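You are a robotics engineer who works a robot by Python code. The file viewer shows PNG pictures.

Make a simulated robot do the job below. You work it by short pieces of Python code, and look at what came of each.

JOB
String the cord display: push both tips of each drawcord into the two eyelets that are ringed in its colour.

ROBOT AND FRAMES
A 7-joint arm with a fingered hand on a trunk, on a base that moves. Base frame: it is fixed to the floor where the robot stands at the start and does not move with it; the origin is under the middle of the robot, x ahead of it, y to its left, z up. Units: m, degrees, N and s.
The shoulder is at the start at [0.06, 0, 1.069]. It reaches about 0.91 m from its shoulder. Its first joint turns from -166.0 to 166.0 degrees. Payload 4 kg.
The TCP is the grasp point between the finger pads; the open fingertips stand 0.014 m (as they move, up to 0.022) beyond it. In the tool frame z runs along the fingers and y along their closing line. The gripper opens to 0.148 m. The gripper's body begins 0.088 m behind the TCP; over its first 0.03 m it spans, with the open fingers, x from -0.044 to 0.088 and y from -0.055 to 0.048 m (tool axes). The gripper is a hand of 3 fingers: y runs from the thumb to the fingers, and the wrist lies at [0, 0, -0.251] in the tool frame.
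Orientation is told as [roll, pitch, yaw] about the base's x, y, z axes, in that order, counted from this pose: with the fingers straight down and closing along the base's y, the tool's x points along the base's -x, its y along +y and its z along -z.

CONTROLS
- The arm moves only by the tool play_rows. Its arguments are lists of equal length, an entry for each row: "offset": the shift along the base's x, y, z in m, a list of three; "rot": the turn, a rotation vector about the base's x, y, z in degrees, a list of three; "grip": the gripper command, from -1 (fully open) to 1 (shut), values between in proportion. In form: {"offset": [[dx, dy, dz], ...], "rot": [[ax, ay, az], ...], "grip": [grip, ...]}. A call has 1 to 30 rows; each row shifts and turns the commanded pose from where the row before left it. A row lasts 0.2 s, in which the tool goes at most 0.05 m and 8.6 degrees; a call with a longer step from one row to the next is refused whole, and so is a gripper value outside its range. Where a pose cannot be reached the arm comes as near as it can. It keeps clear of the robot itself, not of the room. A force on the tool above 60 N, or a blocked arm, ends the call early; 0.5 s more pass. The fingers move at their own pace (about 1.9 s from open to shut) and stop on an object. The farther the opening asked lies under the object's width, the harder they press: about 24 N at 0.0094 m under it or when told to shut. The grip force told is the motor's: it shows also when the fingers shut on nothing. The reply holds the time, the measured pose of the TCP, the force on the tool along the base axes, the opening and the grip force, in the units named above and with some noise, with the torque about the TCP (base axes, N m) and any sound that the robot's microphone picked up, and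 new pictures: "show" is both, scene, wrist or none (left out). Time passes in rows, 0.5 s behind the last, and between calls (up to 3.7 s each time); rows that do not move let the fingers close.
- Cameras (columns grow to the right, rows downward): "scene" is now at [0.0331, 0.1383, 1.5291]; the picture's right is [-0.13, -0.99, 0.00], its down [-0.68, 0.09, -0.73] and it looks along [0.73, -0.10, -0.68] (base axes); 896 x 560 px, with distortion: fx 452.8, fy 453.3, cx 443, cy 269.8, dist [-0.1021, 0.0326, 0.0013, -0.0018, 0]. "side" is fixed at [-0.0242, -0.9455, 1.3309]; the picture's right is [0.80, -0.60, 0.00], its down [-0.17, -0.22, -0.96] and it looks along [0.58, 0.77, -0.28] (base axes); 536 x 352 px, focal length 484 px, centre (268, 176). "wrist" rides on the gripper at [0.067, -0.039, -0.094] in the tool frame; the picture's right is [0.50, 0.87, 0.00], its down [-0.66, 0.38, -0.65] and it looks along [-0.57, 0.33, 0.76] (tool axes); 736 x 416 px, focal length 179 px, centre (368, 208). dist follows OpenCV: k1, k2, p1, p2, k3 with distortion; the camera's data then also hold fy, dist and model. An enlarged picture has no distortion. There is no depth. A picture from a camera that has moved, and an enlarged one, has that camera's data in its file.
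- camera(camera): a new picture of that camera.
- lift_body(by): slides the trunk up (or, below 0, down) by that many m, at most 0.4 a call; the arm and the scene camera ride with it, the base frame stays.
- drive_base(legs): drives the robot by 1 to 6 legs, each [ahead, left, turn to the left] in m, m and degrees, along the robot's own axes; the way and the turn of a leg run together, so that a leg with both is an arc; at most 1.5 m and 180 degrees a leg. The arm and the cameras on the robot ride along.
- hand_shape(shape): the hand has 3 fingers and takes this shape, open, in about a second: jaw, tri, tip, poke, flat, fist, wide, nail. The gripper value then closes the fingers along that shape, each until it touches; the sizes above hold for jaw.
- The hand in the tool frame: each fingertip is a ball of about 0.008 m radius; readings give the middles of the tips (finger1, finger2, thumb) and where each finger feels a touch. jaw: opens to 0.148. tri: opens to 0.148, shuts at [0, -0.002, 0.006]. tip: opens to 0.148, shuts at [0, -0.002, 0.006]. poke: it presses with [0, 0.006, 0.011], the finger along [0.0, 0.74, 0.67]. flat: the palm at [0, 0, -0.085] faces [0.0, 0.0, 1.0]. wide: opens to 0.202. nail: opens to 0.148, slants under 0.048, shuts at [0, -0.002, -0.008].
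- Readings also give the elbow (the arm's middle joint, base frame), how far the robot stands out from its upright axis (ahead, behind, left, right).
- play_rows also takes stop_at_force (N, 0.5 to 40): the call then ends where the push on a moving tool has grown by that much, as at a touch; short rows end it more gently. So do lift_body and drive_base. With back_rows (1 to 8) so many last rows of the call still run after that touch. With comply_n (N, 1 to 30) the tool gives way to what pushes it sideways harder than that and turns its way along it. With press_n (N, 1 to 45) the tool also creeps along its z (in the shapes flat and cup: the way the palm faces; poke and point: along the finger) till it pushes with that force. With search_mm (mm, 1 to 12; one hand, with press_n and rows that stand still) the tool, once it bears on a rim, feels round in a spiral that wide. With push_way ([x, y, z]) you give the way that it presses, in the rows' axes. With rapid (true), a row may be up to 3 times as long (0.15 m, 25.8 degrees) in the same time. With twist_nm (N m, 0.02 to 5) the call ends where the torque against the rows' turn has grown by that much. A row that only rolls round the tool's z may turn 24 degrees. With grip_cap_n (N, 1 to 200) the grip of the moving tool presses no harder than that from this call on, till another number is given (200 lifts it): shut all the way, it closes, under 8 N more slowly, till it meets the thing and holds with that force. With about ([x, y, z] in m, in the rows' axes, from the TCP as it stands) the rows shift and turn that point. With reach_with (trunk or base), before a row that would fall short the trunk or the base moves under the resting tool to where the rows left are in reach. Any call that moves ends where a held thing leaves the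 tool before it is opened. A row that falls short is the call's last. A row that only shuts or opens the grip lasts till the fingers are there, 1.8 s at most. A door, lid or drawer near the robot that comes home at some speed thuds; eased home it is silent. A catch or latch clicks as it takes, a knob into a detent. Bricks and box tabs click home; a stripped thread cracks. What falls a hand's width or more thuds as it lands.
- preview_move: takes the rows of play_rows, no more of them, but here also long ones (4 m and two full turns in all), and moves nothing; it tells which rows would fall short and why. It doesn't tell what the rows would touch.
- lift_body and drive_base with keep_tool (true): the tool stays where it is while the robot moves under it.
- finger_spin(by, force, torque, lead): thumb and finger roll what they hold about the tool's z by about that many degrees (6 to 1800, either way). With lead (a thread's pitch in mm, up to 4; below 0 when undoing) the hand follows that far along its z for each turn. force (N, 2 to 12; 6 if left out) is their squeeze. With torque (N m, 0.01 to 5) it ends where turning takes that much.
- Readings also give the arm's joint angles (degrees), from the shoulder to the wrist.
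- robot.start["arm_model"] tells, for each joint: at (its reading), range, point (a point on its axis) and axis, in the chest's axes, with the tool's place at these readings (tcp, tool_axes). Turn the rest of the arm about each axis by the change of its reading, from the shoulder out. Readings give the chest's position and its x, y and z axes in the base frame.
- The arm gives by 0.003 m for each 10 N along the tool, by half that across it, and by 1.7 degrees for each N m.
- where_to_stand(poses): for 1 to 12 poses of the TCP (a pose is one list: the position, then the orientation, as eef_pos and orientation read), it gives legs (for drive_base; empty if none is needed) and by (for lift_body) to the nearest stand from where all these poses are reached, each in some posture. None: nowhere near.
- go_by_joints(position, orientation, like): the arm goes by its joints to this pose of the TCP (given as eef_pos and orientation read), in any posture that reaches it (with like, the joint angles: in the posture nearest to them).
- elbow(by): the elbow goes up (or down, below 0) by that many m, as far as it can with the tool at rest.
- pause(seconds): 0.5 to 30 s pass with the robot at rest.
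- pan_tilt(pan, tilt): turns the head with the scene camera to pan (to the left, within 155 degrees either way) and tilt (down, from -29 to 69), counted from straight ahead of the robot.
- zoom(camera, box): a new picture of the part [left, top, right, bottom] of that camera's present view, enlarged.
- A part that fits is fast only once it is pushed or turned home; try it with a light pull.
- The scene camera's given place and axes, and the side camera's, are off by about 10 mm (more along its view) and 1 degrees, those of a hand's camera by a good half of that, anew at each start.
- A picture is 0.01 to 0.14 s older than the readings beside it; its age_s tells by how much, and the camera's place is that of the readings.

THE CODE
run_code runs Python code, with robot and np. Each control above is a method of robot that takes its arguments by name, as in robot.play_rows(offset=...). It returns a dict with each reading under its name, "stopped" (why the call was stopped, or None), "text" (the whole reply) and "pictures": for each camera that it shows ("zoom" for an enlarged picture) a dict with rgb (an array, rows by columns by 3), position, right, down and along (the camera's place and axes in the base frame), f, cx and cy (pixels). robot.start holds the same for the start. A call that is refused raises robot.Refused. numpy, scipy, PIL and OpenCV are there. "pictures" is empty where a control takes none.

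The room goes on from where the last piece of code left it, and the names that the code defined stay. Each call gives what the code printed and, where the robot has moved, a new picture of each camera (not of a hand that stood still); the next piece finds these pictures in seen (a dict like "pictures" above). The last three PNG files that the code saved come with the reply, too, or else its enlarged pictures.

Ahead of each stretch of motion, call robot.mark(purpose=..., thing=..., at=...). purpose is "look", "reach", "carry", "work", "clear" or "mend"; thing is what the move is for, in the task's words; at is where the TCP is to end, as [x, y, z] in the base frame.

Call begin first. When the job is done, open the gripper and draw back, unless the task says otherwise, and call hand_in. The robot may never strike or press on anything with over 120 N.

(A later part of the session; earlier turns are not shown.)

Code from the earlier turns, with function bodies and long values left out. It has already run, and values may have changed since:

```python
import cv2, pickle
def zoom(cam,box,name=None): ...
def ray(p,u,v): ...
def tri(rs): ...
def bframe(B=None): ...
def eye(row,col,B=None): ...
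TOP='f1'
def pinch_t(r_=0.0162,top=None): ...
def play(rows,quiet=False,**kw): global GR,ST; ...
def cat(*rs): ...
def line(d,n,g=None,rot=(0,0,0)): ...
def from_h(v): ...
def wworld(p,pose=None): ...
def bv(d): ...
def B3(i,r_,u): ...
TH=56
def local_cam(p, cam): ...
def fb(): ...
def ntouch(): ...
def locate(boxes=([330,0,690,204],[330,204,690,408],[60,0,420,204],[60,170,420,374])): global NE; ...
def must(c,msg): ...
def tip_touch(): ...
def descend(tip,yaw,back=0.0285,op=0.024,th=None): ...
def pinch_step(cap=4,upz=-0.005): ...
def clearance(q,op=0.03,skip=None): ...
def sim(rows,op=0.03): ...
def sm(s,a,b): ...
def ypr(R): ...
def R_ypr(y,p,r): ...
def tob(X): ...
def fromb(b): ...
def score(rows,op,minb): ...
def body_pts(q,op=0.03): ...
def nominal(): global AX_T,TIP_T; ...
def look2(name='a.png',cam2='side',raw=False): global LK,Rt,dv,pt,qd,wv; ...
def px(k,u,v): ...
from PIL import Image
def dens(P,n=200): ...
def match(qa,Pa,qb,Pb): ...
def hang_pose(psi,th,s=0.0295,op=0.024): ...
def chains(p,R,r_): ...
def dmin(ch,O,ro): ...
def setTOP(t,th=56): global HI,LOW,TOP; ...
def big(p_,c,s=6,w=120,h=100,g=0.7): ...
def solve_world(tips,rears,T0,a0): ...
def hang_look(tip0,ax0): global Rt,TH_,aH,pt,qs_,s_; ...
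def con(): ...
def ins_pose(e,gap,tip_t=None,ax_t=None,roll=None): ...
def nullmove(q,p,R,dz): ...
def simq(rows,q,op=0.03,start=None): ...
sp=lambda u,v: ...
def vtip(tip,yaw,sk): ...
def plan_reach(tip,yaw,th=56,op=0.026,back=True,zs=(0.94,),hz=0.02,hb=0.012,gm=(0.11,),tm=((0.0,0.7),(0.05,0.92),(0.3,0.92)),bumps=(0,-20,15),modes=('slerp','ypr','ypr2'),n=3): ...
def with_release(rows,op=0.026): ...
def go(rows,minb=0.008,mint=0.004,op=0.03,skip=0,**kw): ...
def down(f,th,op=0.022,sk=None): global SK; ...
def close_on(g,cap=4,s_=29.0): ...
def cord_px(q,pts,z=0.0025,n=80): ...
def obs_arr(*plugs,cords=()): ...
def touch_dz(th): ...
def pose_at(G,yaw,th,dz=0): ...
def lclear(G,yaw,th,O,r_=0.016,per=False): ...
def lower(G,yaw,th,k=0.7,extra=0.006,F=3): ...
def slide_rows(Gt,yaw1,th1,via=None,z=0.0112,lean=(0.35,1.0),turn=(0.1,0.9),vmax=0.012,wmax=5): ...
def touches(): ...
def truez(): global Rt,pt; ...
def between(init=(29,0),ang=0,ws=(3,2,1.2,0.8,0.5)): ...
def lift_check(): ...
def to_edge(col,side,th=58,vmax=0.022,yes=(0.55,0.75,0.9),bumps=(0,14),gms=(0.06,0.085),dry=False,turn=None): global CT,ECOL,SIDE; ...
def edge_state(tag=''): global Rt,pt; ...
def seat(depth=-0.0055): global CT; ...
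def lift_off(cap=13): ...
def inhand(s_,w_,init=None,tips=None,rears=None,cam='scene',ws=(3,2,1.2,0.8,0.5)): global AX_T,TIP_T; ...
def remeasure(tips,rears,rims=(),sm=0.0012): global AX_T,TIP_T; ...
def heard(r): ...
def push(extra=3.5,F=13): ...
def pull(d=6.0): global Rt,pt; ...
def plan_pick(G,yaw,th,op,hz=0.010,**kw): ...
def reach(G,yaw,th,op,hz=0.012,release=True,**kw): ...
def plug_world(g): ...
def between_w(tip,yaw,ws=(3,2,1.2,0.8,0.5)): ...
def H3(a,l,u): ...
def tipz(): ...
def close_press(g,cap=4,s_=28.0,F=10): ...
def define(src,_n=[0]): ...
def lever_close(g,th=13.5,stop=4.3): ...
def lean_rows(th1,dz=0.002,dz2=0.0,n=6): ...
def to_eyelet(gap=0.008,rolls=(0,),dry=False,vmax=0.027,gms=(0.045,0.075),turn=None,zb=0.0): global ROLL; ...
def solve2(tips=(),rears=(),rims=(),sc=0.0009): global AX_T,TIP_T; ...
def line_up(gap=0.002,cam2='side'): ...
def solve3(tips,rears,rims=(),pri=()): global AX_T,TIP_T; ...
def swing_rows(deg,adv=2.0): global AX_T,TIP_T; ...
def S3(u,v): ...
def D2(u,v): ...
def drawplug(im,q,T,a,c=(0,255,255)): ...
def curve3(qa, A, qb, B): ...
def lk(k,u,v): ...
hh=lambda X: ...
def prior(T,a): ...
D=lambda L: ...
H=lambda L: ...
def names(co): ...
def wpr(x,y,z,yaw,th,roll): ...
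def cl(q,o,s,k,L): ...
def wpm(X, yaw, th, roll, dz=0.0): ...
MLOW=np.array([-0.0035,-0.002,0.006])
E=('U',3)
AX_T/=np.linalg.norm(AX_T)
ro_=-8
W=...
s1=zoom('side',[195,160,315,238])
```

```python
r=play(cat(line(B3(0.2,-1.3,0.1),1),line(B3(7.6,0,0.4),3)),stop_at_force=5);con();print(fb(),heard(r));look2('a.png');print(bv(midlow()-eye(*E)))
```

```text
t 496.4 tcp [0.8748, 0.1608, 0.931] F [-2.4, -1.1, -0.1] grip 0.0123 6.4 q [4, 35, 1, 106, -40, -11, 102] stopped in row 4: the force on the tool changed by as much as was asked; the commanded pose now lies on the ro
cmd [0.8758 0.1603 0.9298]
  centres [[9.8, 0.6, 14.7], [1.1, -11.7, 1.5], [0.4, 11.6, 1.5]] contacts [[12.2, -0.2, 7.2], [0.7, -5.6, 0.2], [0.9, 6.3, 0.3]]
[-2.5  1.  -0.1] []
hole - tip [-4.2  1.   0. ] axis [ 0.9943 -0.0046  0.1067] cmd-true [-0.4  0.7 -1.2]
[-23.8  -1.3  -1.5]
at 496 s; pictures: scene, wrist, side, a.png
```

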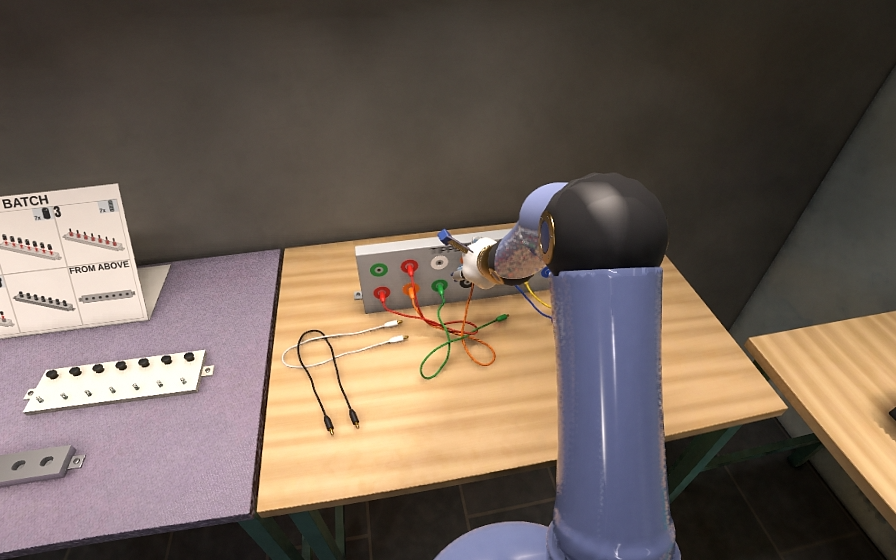

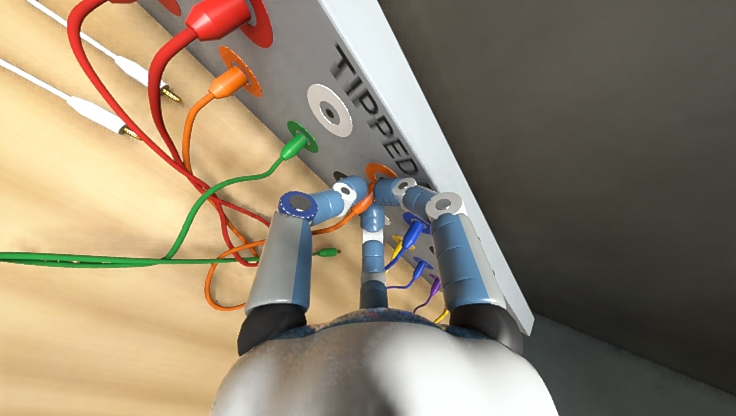

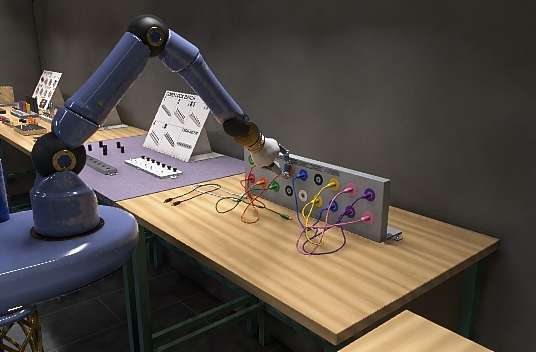

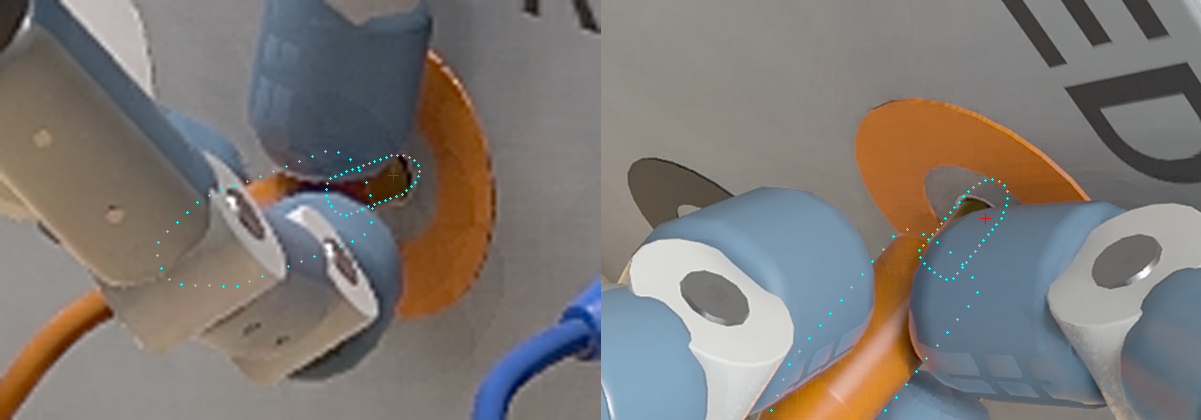

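```python
r=play(cat(line(B3(-0.3,0.9,0.9),1),line(B3(2.8,0,0.3),2)),stop_at_force=4);con();print(fb(),heard(r));look2('a.png');print(bv(midlow()-eye(*E)));look3()
```

```text
t 497.5 tcp [0.8766, 0.1603, 0.9315] F [-4.9, 0.0, 0.5] grip 0.0138 8.1 q [5, 35, 2, 106, -40, -11, 102]
  centres [[9.1, 0.4, 14.6], [0.3, -10.7, 1.5], [0.4, 11.6, 1.5]] contacts [[12.0, -0.5, 6.9], [-0.4, -5.7, 1.0], [1.2, 6.6, 0.7]]
[-4.9 -0.3  0.5] []
hole - tip [-5.   0.3 -0.2] axis [ 0.9942 -0.0052  0.1071] cmd-true [ 1.2  0.9 -0.2]
[-23.3  -1.1  -1.2]
at 497 s; pictures: scene, wrist, side, a.png, b.png
```

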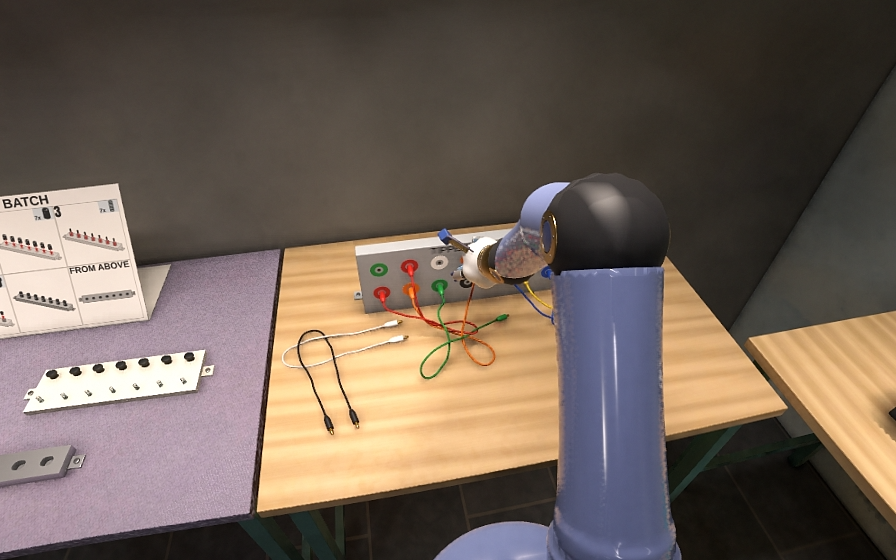

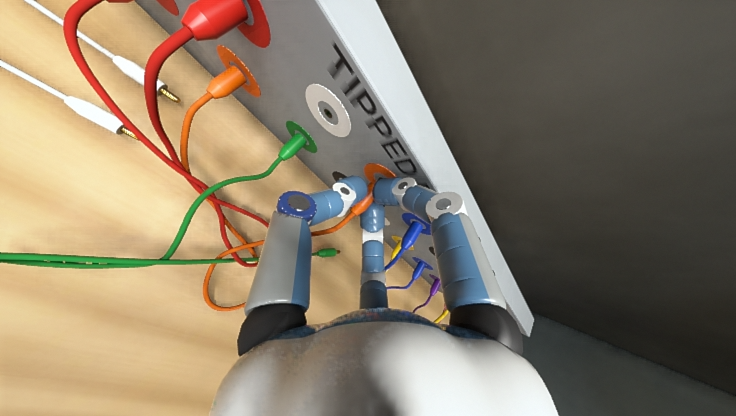

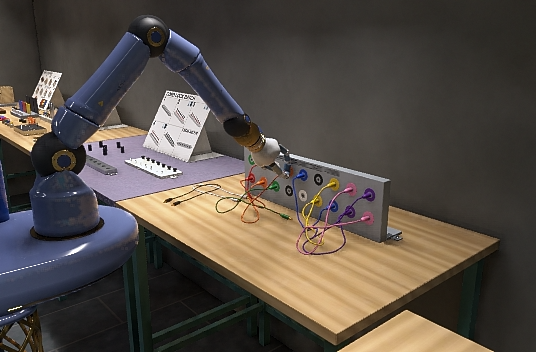

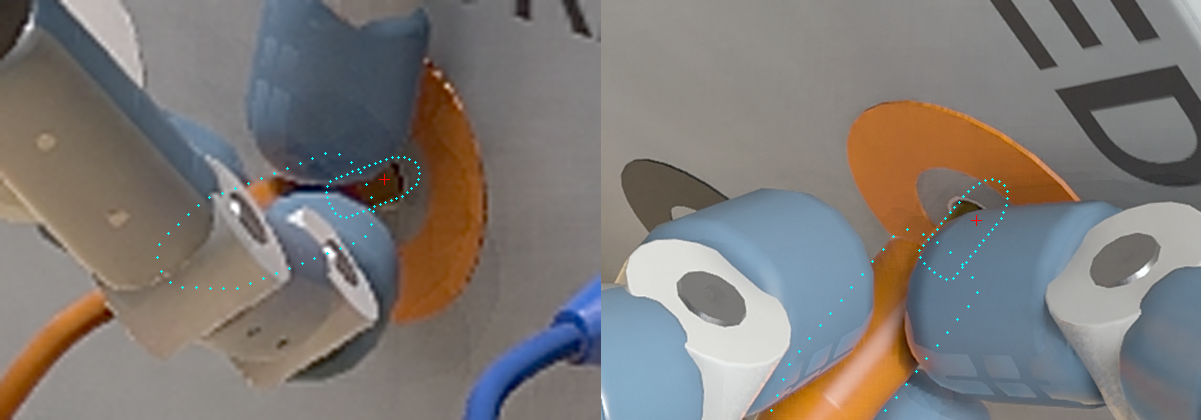

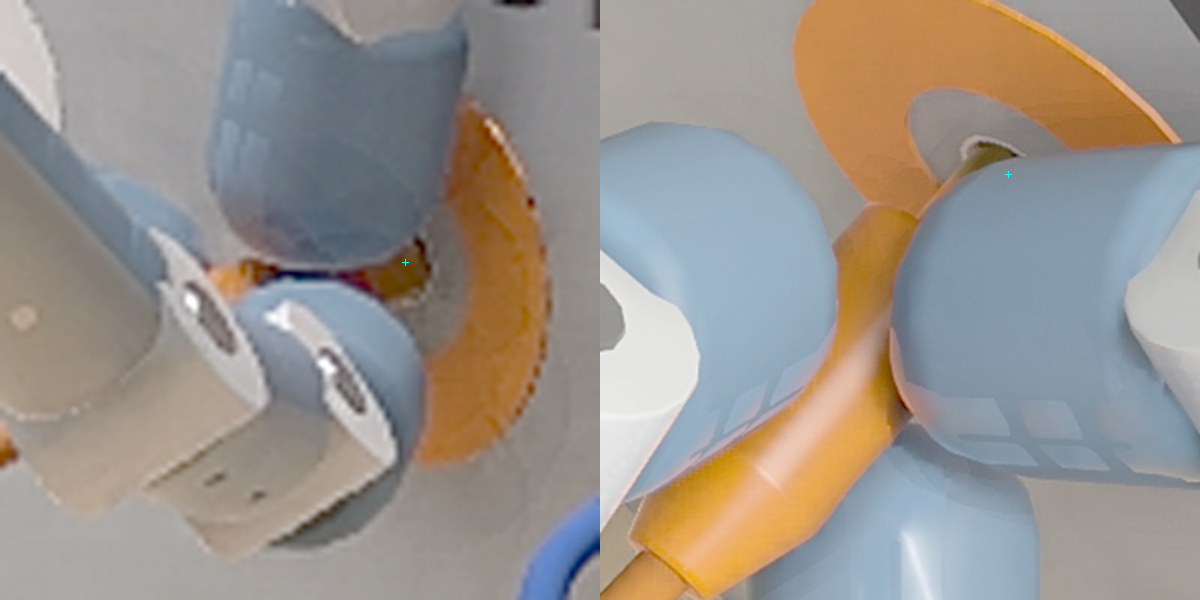

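```python
T,a=depthfit(lkp(1,0,[(833,245),(865,206),(890,203),(917,217),(912,418),(870,470),(815,535),(760,566),(710,597),(630,538),(643,497)])+lkp(1,2,[(670,567)])+lkp(0,0,[(212,267),(245,261)]))
r=play(cat(line(B3(-0.3,0.5,1.9),2),line([0,0,0],1)));con();print(fb(),heard(r));pt,Rt=locate();print(bv(midlow()-eye(*E)));look3()
```

```text
depth 4.2 off [ 0.9 -2.4] axis [0.9882 0.0114 0.153 ] res 2.4
t 498.6 tcp [0.878, 0.158, 0.9323] F [-3.4, 1.1, -0.1] grip 0.0137 7.3 q [6, 35, 3, 105, -41, -10, 102]
  centres [[10.1, 1.7, 15.0], [1.3, -11.4, 2.4], [0.4, 11.6, 1.5]] contacts [[14.8, -0.3, 7.7], [0.1, -5.9, 2.3], [0.9, 7.3, 1.6]]
[-3.3 -1.3 -0.1] []
[-21.8   0.2   0.6]
at 499 s; pictures: scene, wrist, side, b.png
```

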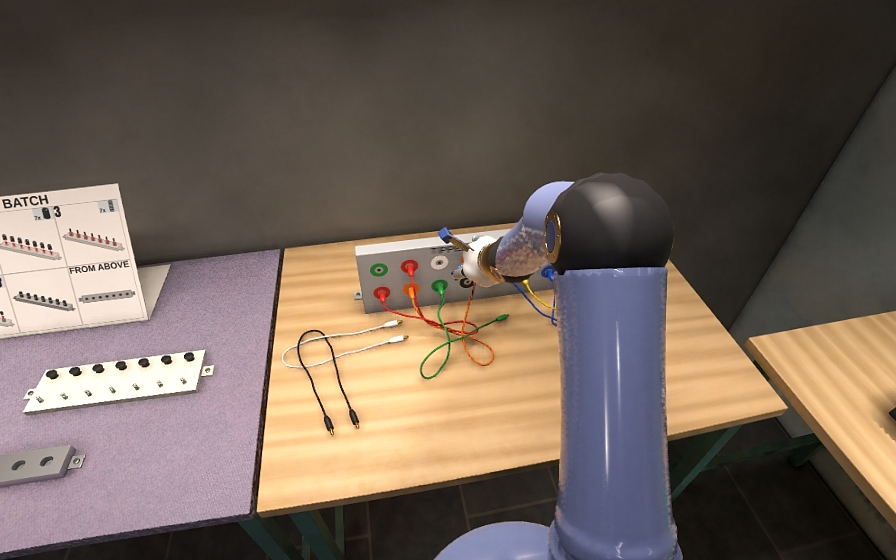

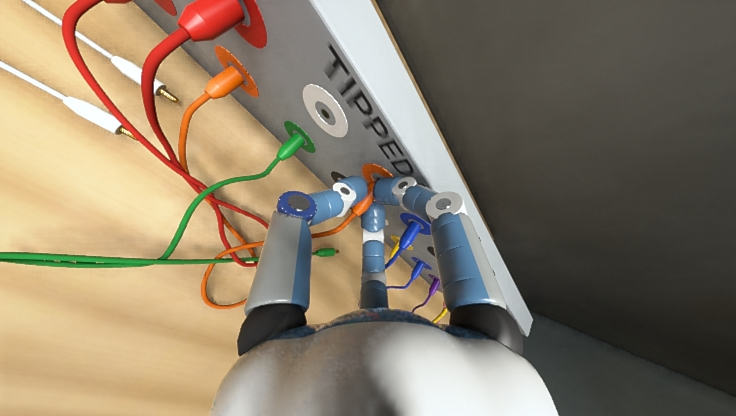

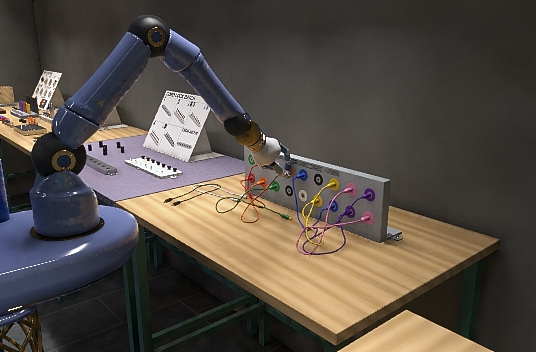

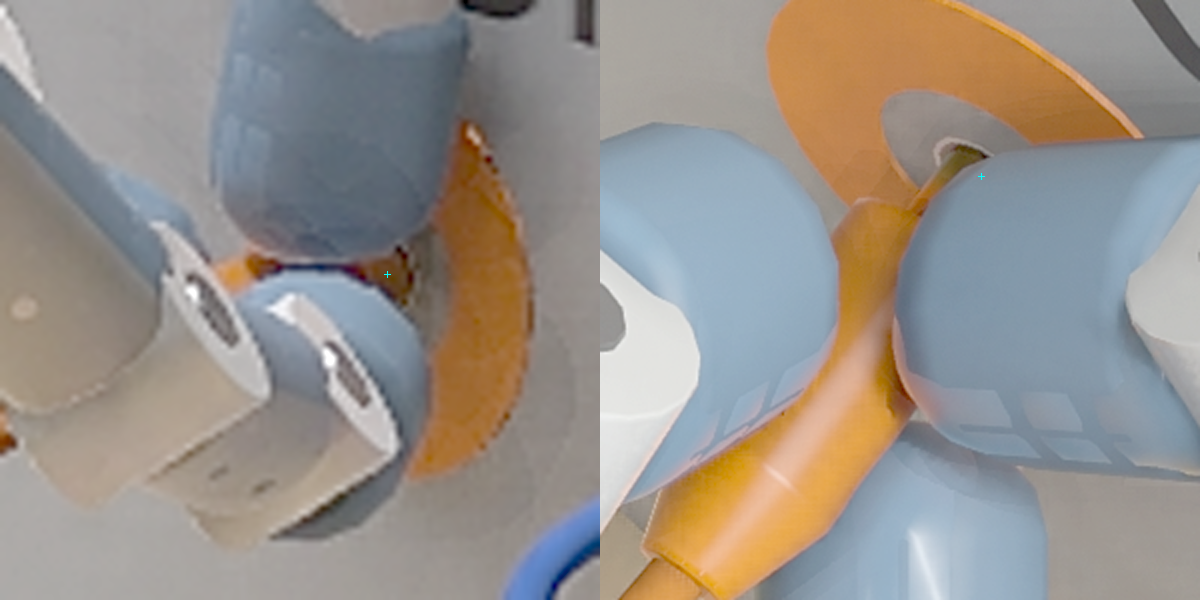

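```python
T,a=depthfit(lkp(1,0,[(831,238),(857,201),(885,199),(920,216),(916,412),(880,465),(828,535),(780,565),(724,598),(643,548),(660,494)])+lkp(1,2,[(684,574)])+lkp(0,0,[(215,262),(248,254)]))
dp=(T-eye(*E))@bframe()[0]*1000;must(dp>4.8,'shallow');recentre(dp,s=28.5,off=24,sag=0.08);con();look3(box=(315,160,438,230))
```

```text
depth 5.5 off [ 0.5 -2.4] axis [ 0.996  -0.034   0.0827] res 2.4
  rows 5 clear board -0.006 table 0.097 ik True min|q6| 10 end [-12, 44, -19, 117, -13, -52, 87]
t 500.5 tcp [0.8711, 0.1587, 0.9263] F [-0.1, -0.1, 0.1] grip 0.0202 0.0 q [-11, 43, -17, 118, -12, -52, 85]
hole - tip [-5.1 -0.8 -1.9] axis [ 0.9967 -0.0006  0.0809] cmd-true [ 0.2 -0.4 -1.2]
  centre [-23.3   0.8  -0.4]
  centres [[17.4, 0.2, 20.5], [-1.1, -16.3, -1.0], [-0.2, 16.3, -1.1]] contacts []
at 500 s; pictures: scene, wrist, side, a.png, b.png
```

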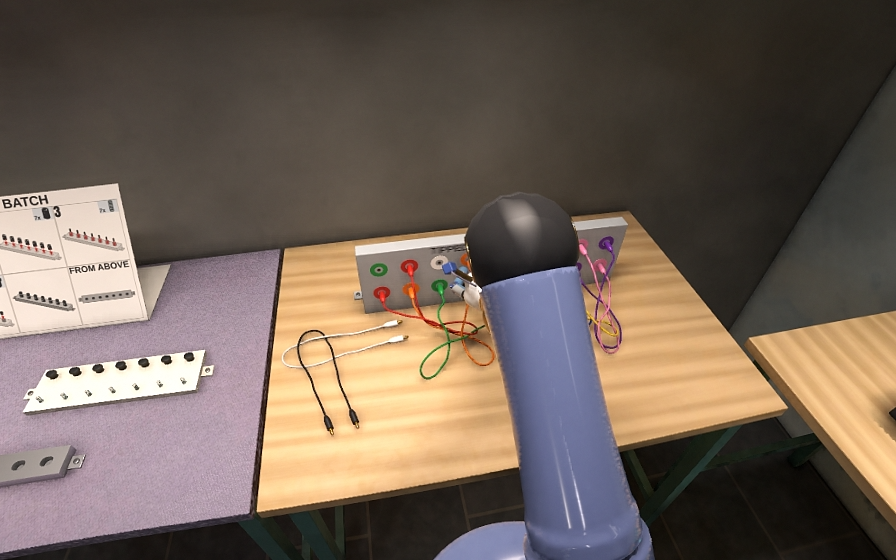

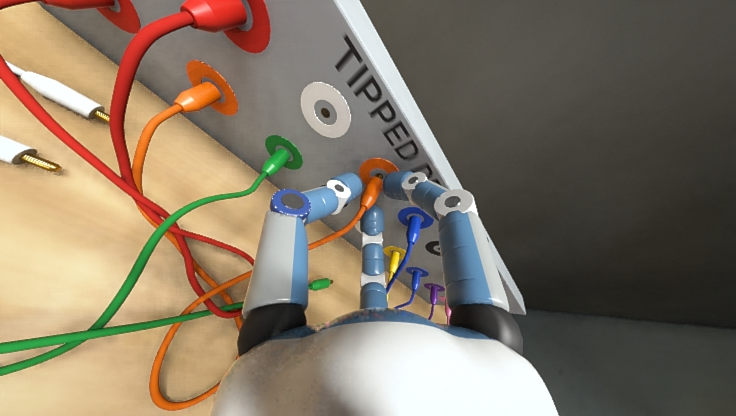

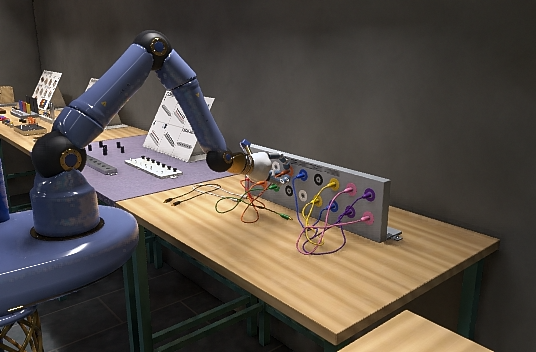

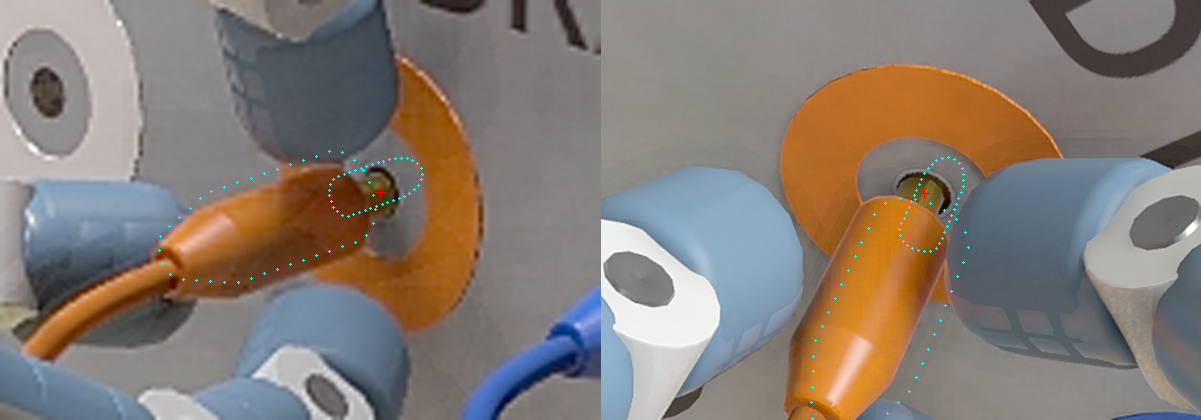

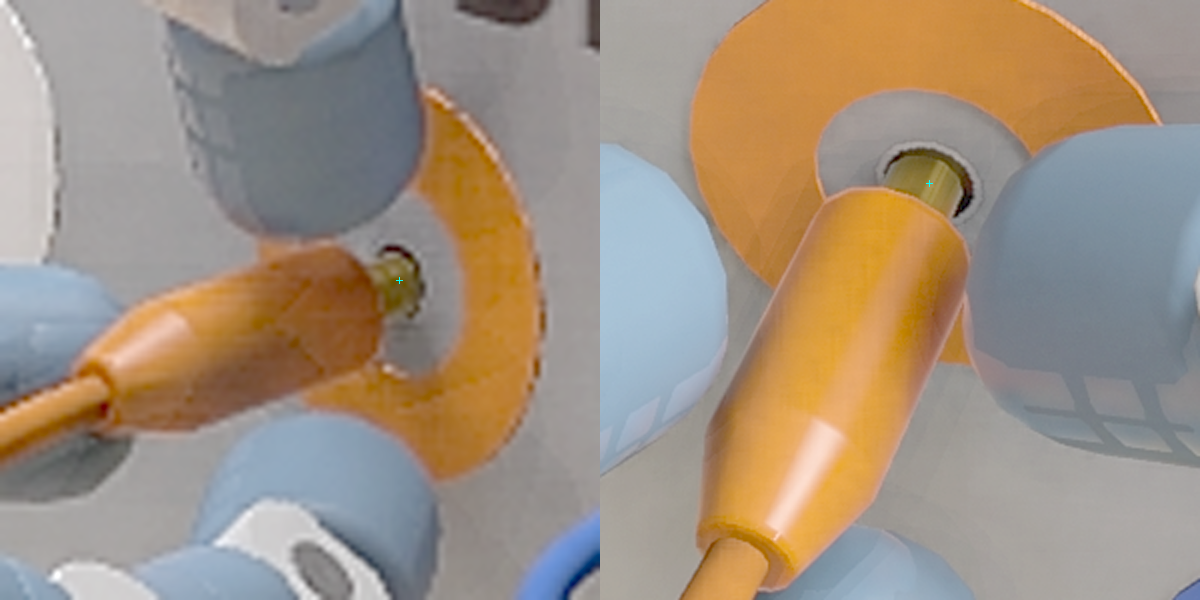

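```python
define('''
def clamp2(rear,cap=14,cam2='side'):
    # close nearly on the eyelet's axis, so that the fingers straighten the tip
    global TIP_T,AX_T
    n,rv,u=bframe();c=pt+Rt@np.array([0,0,0.006]);X,e=tri([lk(*r_) for r_ in rear]);a=eye(*E)-X;L=np.linalg.norm(a);a/=L;print('  depth %.1f'%((LT-L)*1000),'axis',bv(a)/1000,'e %.1f'%(e[0]*1000))
    a=n+0.35*(a-n);a/=np.linalg.norm(a);T=eye(*E)+a*(LT-L);d=T-a*0.0283-c;print('  shift',bv(d))
    play(cat(line(d,1,g_of(0.0165)),line([0,0,0],1,g_of(0.010)),line([0,0,0],1,1.0)),grip_cap_n=cap);TIP_T,AX_T=Rt.T@(T-pt-d),Rt.T@a;con();print('  force',fb());look2('/tmp/a.png',cam2);must(ntouch()==3,'not held')
''')
clamp2([(0,93,396),(1,746,553)]);Image.open('/tmp/a.png').save('c.png');home()
```

```text
depth 5.1 axis [0.9935 0.0236 0.1113] e 0.2
  shift [ 0.1 -1.  -0.5]
t 501.7 tcp [0.8715, 0.1602, 0.9253] F [2.1, -0.5, 2.8] grip 0.017 14.2 q [-11, 43, -17, 117, -12, -52, 85]
  centres [[11.2, -0.1, 15.9], [-0.1, -10.0, 4.9], [0.0, 10.9, 2.2]] contacts [[11.4, 0.8, 10.6], [1.5, -3.7, 5.9], [0.1, 7.2, 5.1]]
  force [0.9 0.4 1.7]
hole - tip [-5.7  0.1 -0.3] axis [0.999  0.0079 0.043 ] cmd-true [-0.4 -0.2 -1.1]
t 503.5 tcp [0.8758, 0.1604, 0.9256] F [-1.4, -0.5, 4.2] grip 0.0173 13.7 q [-10, 44, -17, 116, -12, -52, 85] stopped in row 5: the force on the tool changed by as much as was asked; the commanded pose now lies on the ro
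cmd [0.8765 0.1617 0.9242]
  centres [[10.4, -0.3, 17.4], [0.9, -9.6, 3.8], [0.0, 10.9, 2.2]] contacts [[11.2, 0.9, 10.5], [0.6, -4.1, 5.8], [0.5, 6.8, 4.8]]
  force [-1.4  0.4  4.2] []
hole - tip [-10.8  -0.2  -0.8] axis [0.9991 0.0089 0.0421] cmd-true [ 0.  -1.1 -1.5]
Traceback (most recent call last):
  File "code413", line 9, in <module>
    clamp2([(0,93,396),(1,746,553)]);Image.open('/tmp/a.png').save('c.png');home()
                                                                            ~~~~^^
  File "code76", line 35, in must
    if not c: raise Halt(msg)
              ^^^^^^^^^^^^^^^
Halt: no snap
at 503 s; pictures: scene, wrist, side, c.png, a.png
```

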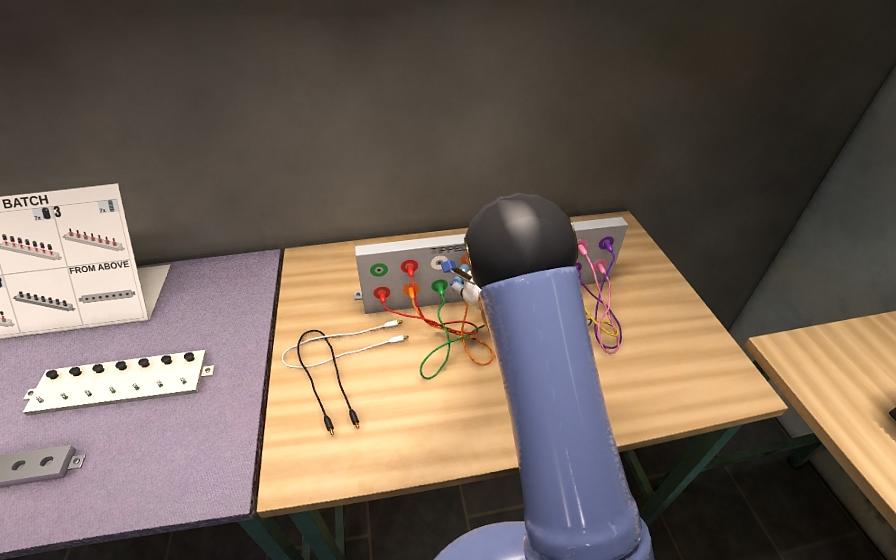

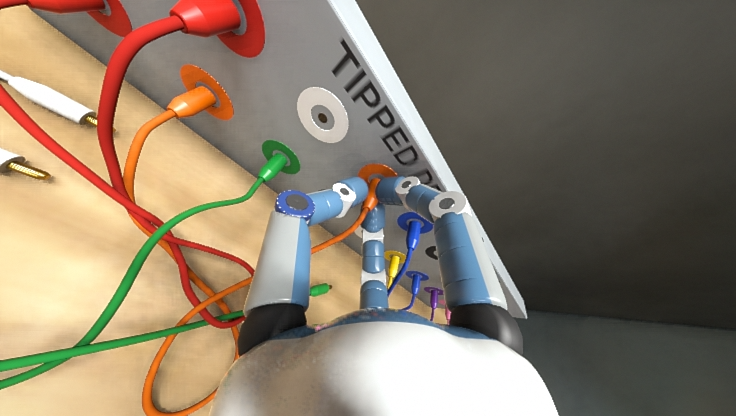

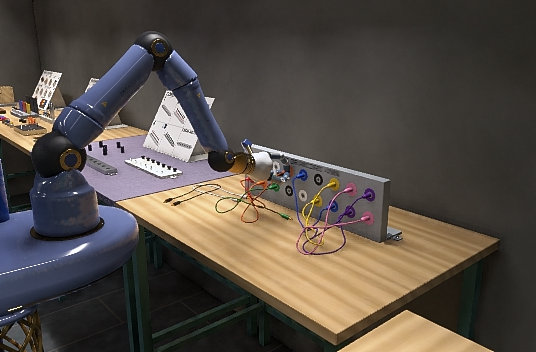

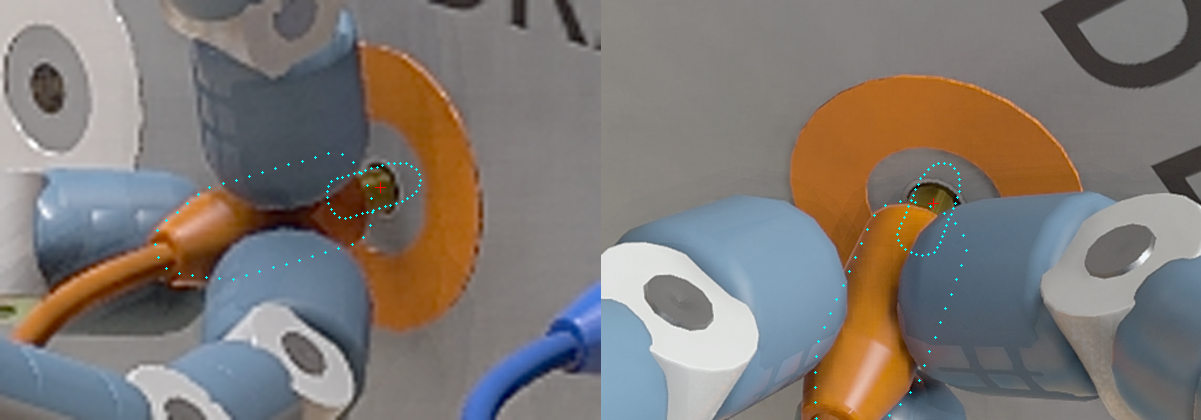

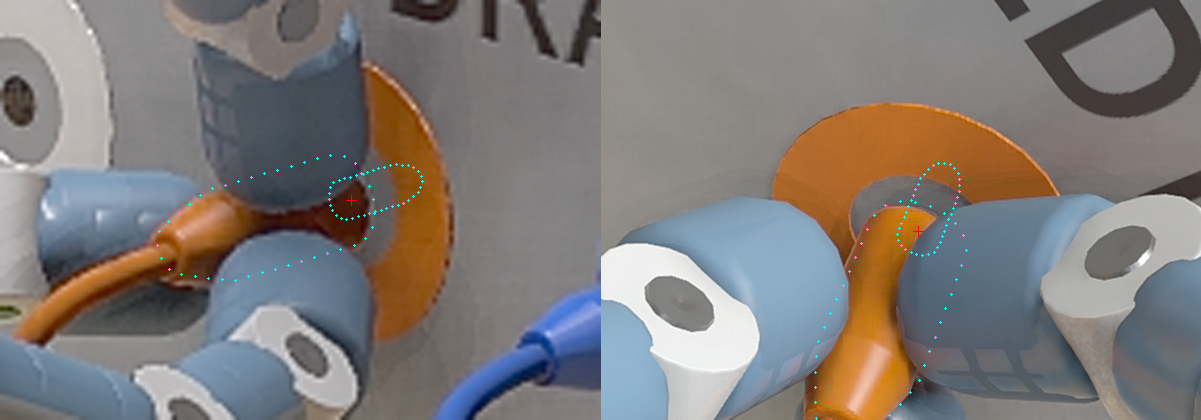

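```python
r=play(cat(line(B3(0.3,0,2.2),1),line(B3(6.0,0,0.3),3)),stop_at_force=13);con();print(fb(),heard(r));look2('a.png');must(heard(r),'no snap');pull(1.8+abs(fb()[0])*0.6)
```

```text
t 504.8 tcp [0.8796, 0.163, 0.9266] F [-10.7, -1.4, 1.1] grip 0.0178 13.4 q [-10, 44, -17, 115, -12, -50, 85] heard: snap
  centres [[10.3, -0.8, 16.7], [-0.3, -8.8, 3.0], [0.0, 10.9, 2.2]] contacts [[10.4, 0.5, 10.1], [0.5, -4.0, 5.2], [-0.7, 6.5, 4.3]]
[-10.8   0.7   1.1] ['heard: snap']
hole - tip [-14.1   0.7  -2.1] axis [0.9992 0.0095 0.0398] cmd-true [ 3.  -0.3 -0.3]
t 505.6 tcp [0.8777, 0.1607, 0.9275] F [8.2, -1.4, 0.6] grip 0.0171 14.3 q [-10, 43, -17, 116, -12, -51, 85]
  pull 8.1 N, hole-tip [-12.2   0.7  -2. ]
13 done
at 506 s; pictures: scene, wrist, side, a.png
```

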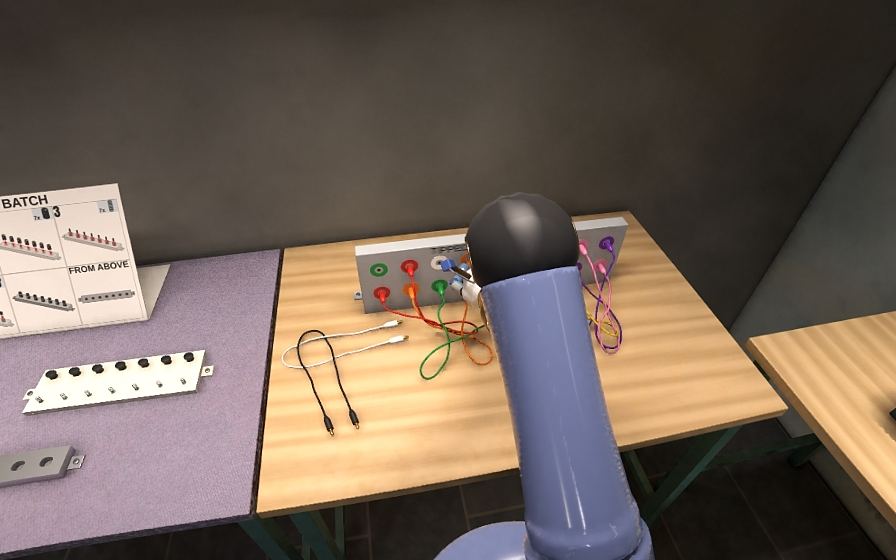

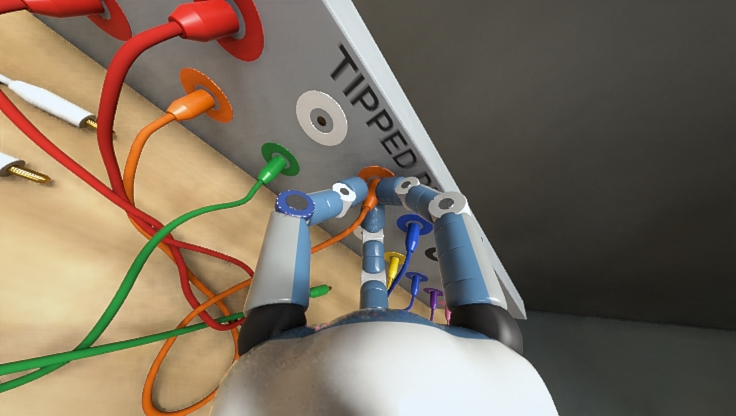

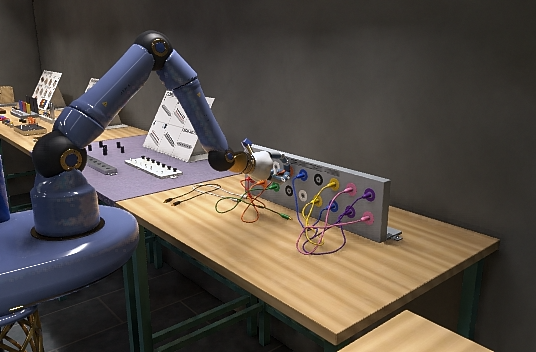

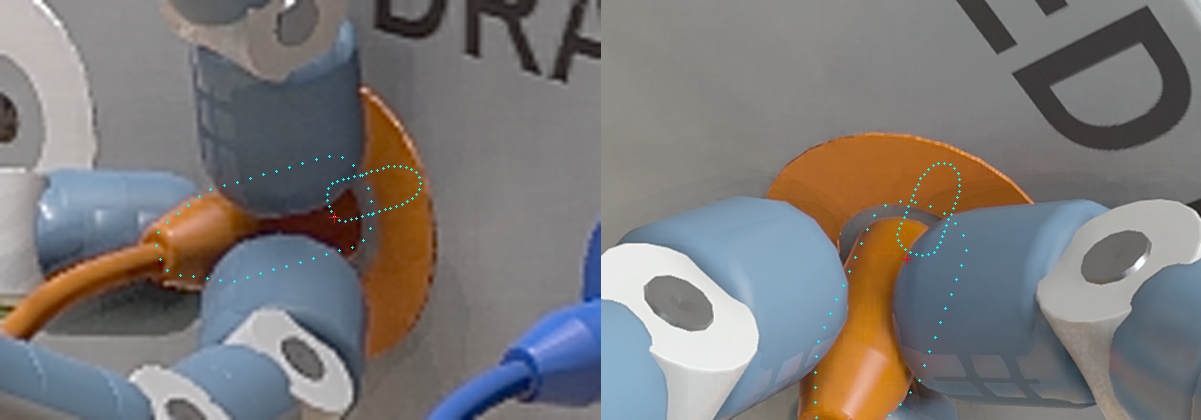

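```python
s1=zoom('side',[215,175,315,240]);Image.fromarray(cv2.resize(s1['rgb'],None,fx=2,fy=2,interpolation=cv2.INTER_CUBIC)).save('s.png');w1=zoom('wrist',[100,200,360,416],'w.png');c1=zoom('scene',[390,280,520,390],'c.png')
```

```text
at 506 s; pictures: s.png, w.png, c.png
```

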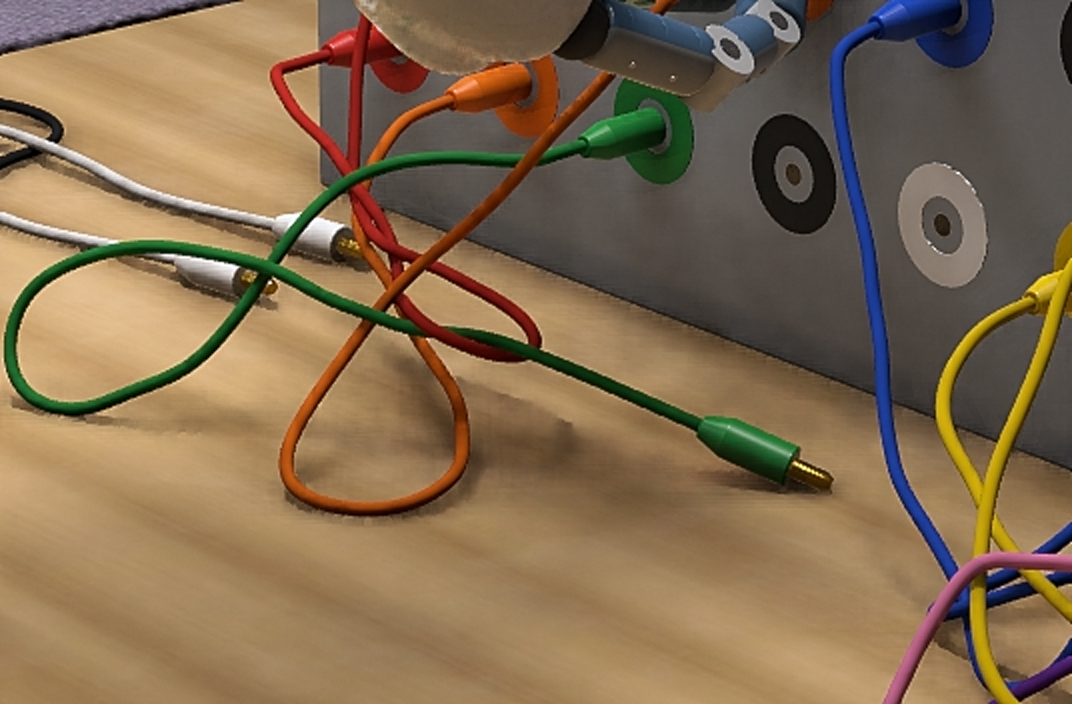

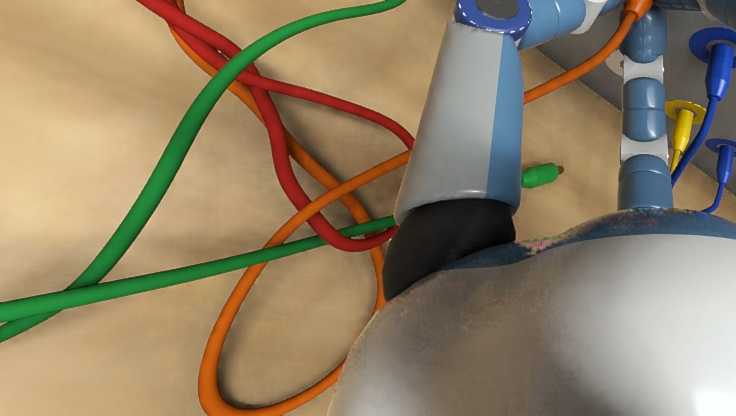

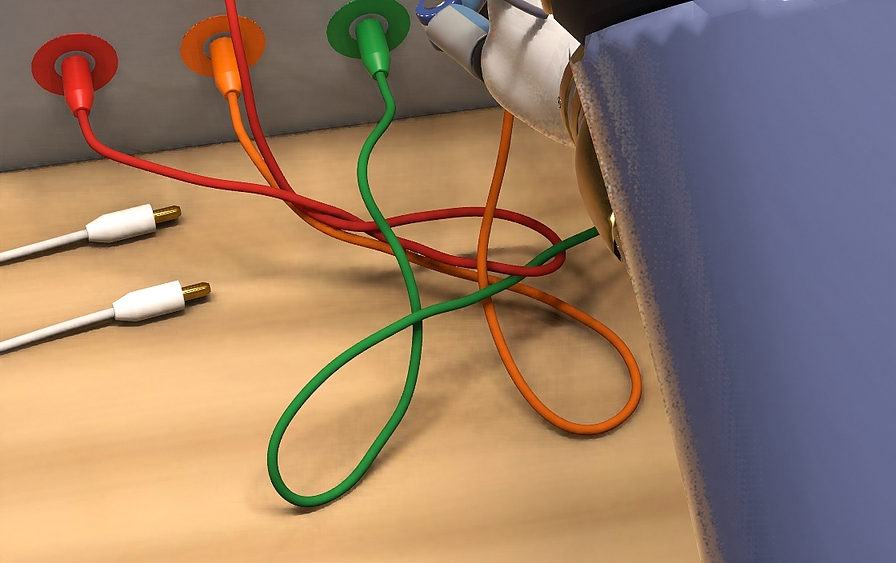

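```python
COL='green';qs=local_cam(s1,'side');qc=local_cam(c1,'scene');qw=wworld(w1,(pt,Rt))
print('tip',tri([ray(qs,832/2,484/2),ray(qw,563,168)])[0],'rear',tri([ray(qs,700/2,426/2),ray(qw,523,179)])[0])
print('return');G1=curve3(qc,[(595,233),(560,247),(530,268),(490,291),(455,304),(418,316),(380,333),(345,357),(310,389),(285,420),(273,460)],qs,H([(700,426),(620,388),(540,353),(480,335),(420,329),(370,315),(320,293),(270,268),(220,252),(160,245),(100,252),(50,275),(18,310),(9,350)]))
print('from L2');G2=curve3(qc,[(382,80),(388,115),(365,160),(368,200),(395,245),(413,290),(417,340),(410,390),(385,440),(350,485),(305,500)],qs,H([(585,148),(540,158),(480,159),(420,158),(370,168),(320,200),(285,243),(255,290),(220,338),(180,372),(120,397),(70,409),(30,397),(12,370)]))
print('orange U3');curve3(qc,[(507,120),(497,180),(485,240),(485,295),(500,350),(530,405),(580,430)],qs,H([(610,78),(560,125),(510,185),(450,240),(400,285),(360,335),(315,395),(288,450),(295,490),(350,508),(410,503)]));None
print(np.linalg.norm(np.diff(np.vstack([G2,G1[::-1]]),axis=0),axis=1).cumsum().round(3))
```

```text
tip [0.8453 0.0782 0.8015] rear [0.8246 0.1099 0.8141]
return
   (595, 233) [0.7975 0.1435 0.8298] h 30.0 e 0.0
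   (560, 247) [0.7898 0.1593 0.8324] h 32.6 e 0.1
   (530, 268) [0.7793 0.1733 0.8337] h 33.9 e 0.1
   (490, 291) [0.7681 0.1911 0.8358] h 36.0 e 0.0
   (455, 304) [0.7592 0.2062 0.841 ] h 41.2 e 0.0
   (418, 316) [0.7512 0.2217 0.846 ] h 46.2 e 0.0
   (380, 333) [0.7436 0.2372 0.8476] h 47.8 e 0.0
   (345, 357) [0.7342 0.2515 0.8471] h 47.3 e 0.1
   (310, 389) [0.7244 0.2656 0.8431] h 43.3 e 0.1
   (285, 420) [0.7166 0.2758 0.8362] h 36.4 e 0.0
   (273, 460) [0.7071 0.2814 0.8254] h 25.6 e 0.0
from L2
   (382, 80) [0.8653 0.2218 0.8584] h 58.6 e 0.1
   (388, 115) [0.8439 0.222  0.8598] h 60.0 e 0.1
   (365, 160) [0.8187 0.2342 0.8617] h 61.9 e 0.1
   (368, 200) [0.798  0.2354 0.8614] h 61.6 e 0.0
   (395, 245) [0.7763 0.2275 0.8588] h 59.0 e 0.1
   (413, 290) [0.7606 0.2224 0.8503] h 50.5 e 0.1
   (417, 340) [0.7476 0.2225 0.8358] h 36.0 e 0.1
   (410, 390) [0.7352 0.2266 0.8219] h 22.1 e 0.0
   (385, 440) [0.7215 0.2379 0.8107] h 10.9 e 0.0
   (350, 485) [0.7081 0.2528 0.8031] h 3.3 e 0.0
   (305, 500) [0.6976 0.2707 0.8117] h 11.9 e 0.0
orange U3
   (507, 120) [0.8181 0.1779 0.8782] h 78.4 e 0.2
   (497, 180) [0.8021 0.1838 0.8618] h 62.0 e 0.1
   (485, 240) [0.7852 0.1907 0.8465] h 46.7 e 0.1
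   (485, 295) [0.769  0.1928 0.8324] h 32.6 e 0.1
   (500, 350) [0.7512 0.1893 0.82  ] h 20.2 e 0.2
   (530, 405) [0.7329 0.18   0.8079] h 8.1 e 0.1
   (580, 430) [0.7231 0.1618 0.8023] h 2.5 e 0.0
[0.021 0.05  0.07  0.094 0.112 0.132 0.151 0.172 0.193 0.216 0.235 0.251 0.265 0.283 0.3   0.317 0.336 0.354 0.375 0.393 0.41 ]
at 506 s; pictures: none, as the robot has not moved
```

```python
import inspect
ps=robot.camera(camera='scene')['pictures']['scene']
z=zoom('scene',(180,170,600,432),'/tmp/a.png')
z2=zoom('side',(130,130,400,307),'/tmp/b.png')
```

```text
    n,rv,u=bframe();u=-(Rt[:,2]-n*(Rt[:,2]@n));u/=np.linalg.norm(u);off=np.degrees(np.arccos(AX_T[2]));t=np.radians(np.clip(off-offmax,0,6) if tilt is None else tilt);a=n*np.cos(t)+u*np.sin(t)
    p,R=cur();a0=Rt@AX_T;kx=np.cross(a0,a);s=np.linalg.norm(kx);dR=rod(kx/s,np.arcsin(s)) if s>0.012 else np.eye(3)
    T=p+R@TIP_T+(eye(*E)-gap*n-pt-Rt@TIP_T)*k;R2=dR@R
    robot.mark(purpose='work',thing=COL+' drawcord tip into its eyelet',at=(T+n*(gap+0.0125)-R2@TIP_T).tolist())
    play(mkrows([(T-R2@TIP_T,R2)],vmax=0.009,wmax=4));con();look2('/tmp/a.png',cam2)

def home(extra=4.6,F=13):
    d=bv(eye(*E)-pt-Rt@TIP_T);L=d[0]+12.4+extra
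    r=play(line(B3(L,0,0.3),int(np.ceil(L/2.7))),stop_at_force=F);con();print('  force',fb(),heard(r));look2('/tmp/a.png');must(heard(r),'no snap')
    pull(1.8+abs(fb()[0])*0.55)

at 506 s; pictures: a.png, b.png
```

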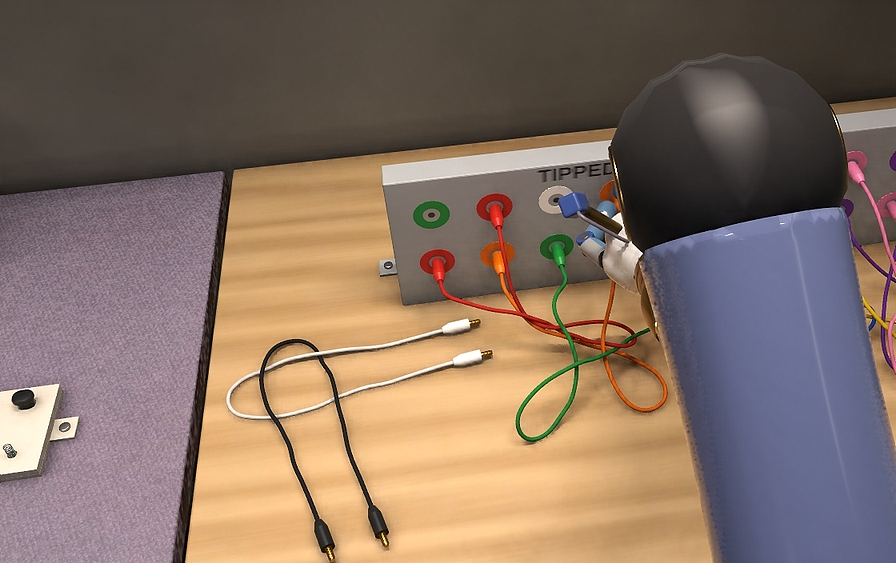

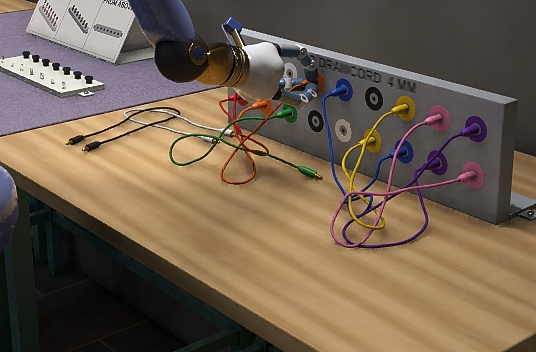

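```python
print(G1.round(4), TOP, LOW, MLOW, TH)
z=zoom('scene',(340,250,540,375),'/tmp/a.png')
z2=zoom('side',(150,90,340,215),'/tmp/b.png')
```

```text
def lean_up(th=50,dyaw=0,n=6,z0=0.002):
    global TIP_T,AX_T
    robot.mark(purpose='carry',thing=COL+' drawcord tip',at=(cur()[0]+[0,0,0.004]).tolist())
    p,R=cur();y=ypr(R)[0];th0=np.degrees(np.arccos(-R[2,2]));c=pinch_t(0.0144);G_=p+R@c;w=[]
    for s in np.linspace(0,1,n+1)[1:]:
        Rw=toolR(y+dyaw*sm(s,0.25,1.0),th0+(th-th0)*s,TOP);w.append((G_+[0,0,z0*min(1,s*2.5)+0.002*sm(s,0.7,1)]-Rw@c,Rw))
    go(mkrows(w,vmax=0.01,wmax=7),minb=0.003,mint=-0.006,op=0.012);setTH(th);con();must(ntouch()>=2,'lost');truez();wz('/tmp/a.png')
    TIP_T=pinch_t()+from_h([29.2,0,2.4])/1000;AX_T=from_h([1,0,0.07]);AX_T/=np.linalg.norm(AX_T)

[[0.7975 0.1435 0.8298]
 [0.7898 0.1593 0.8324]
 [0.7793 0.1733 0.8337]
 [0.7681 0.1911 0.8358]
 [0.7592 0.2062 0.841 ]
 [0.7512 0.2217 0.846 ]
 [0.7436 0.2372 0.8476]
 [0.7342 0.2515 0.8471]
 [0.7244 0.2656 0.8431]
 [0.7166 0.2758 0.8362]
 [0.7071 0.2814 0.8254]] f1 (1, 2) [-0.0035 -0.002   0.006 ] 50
at 506 s; pictures: a.png, b.png
```

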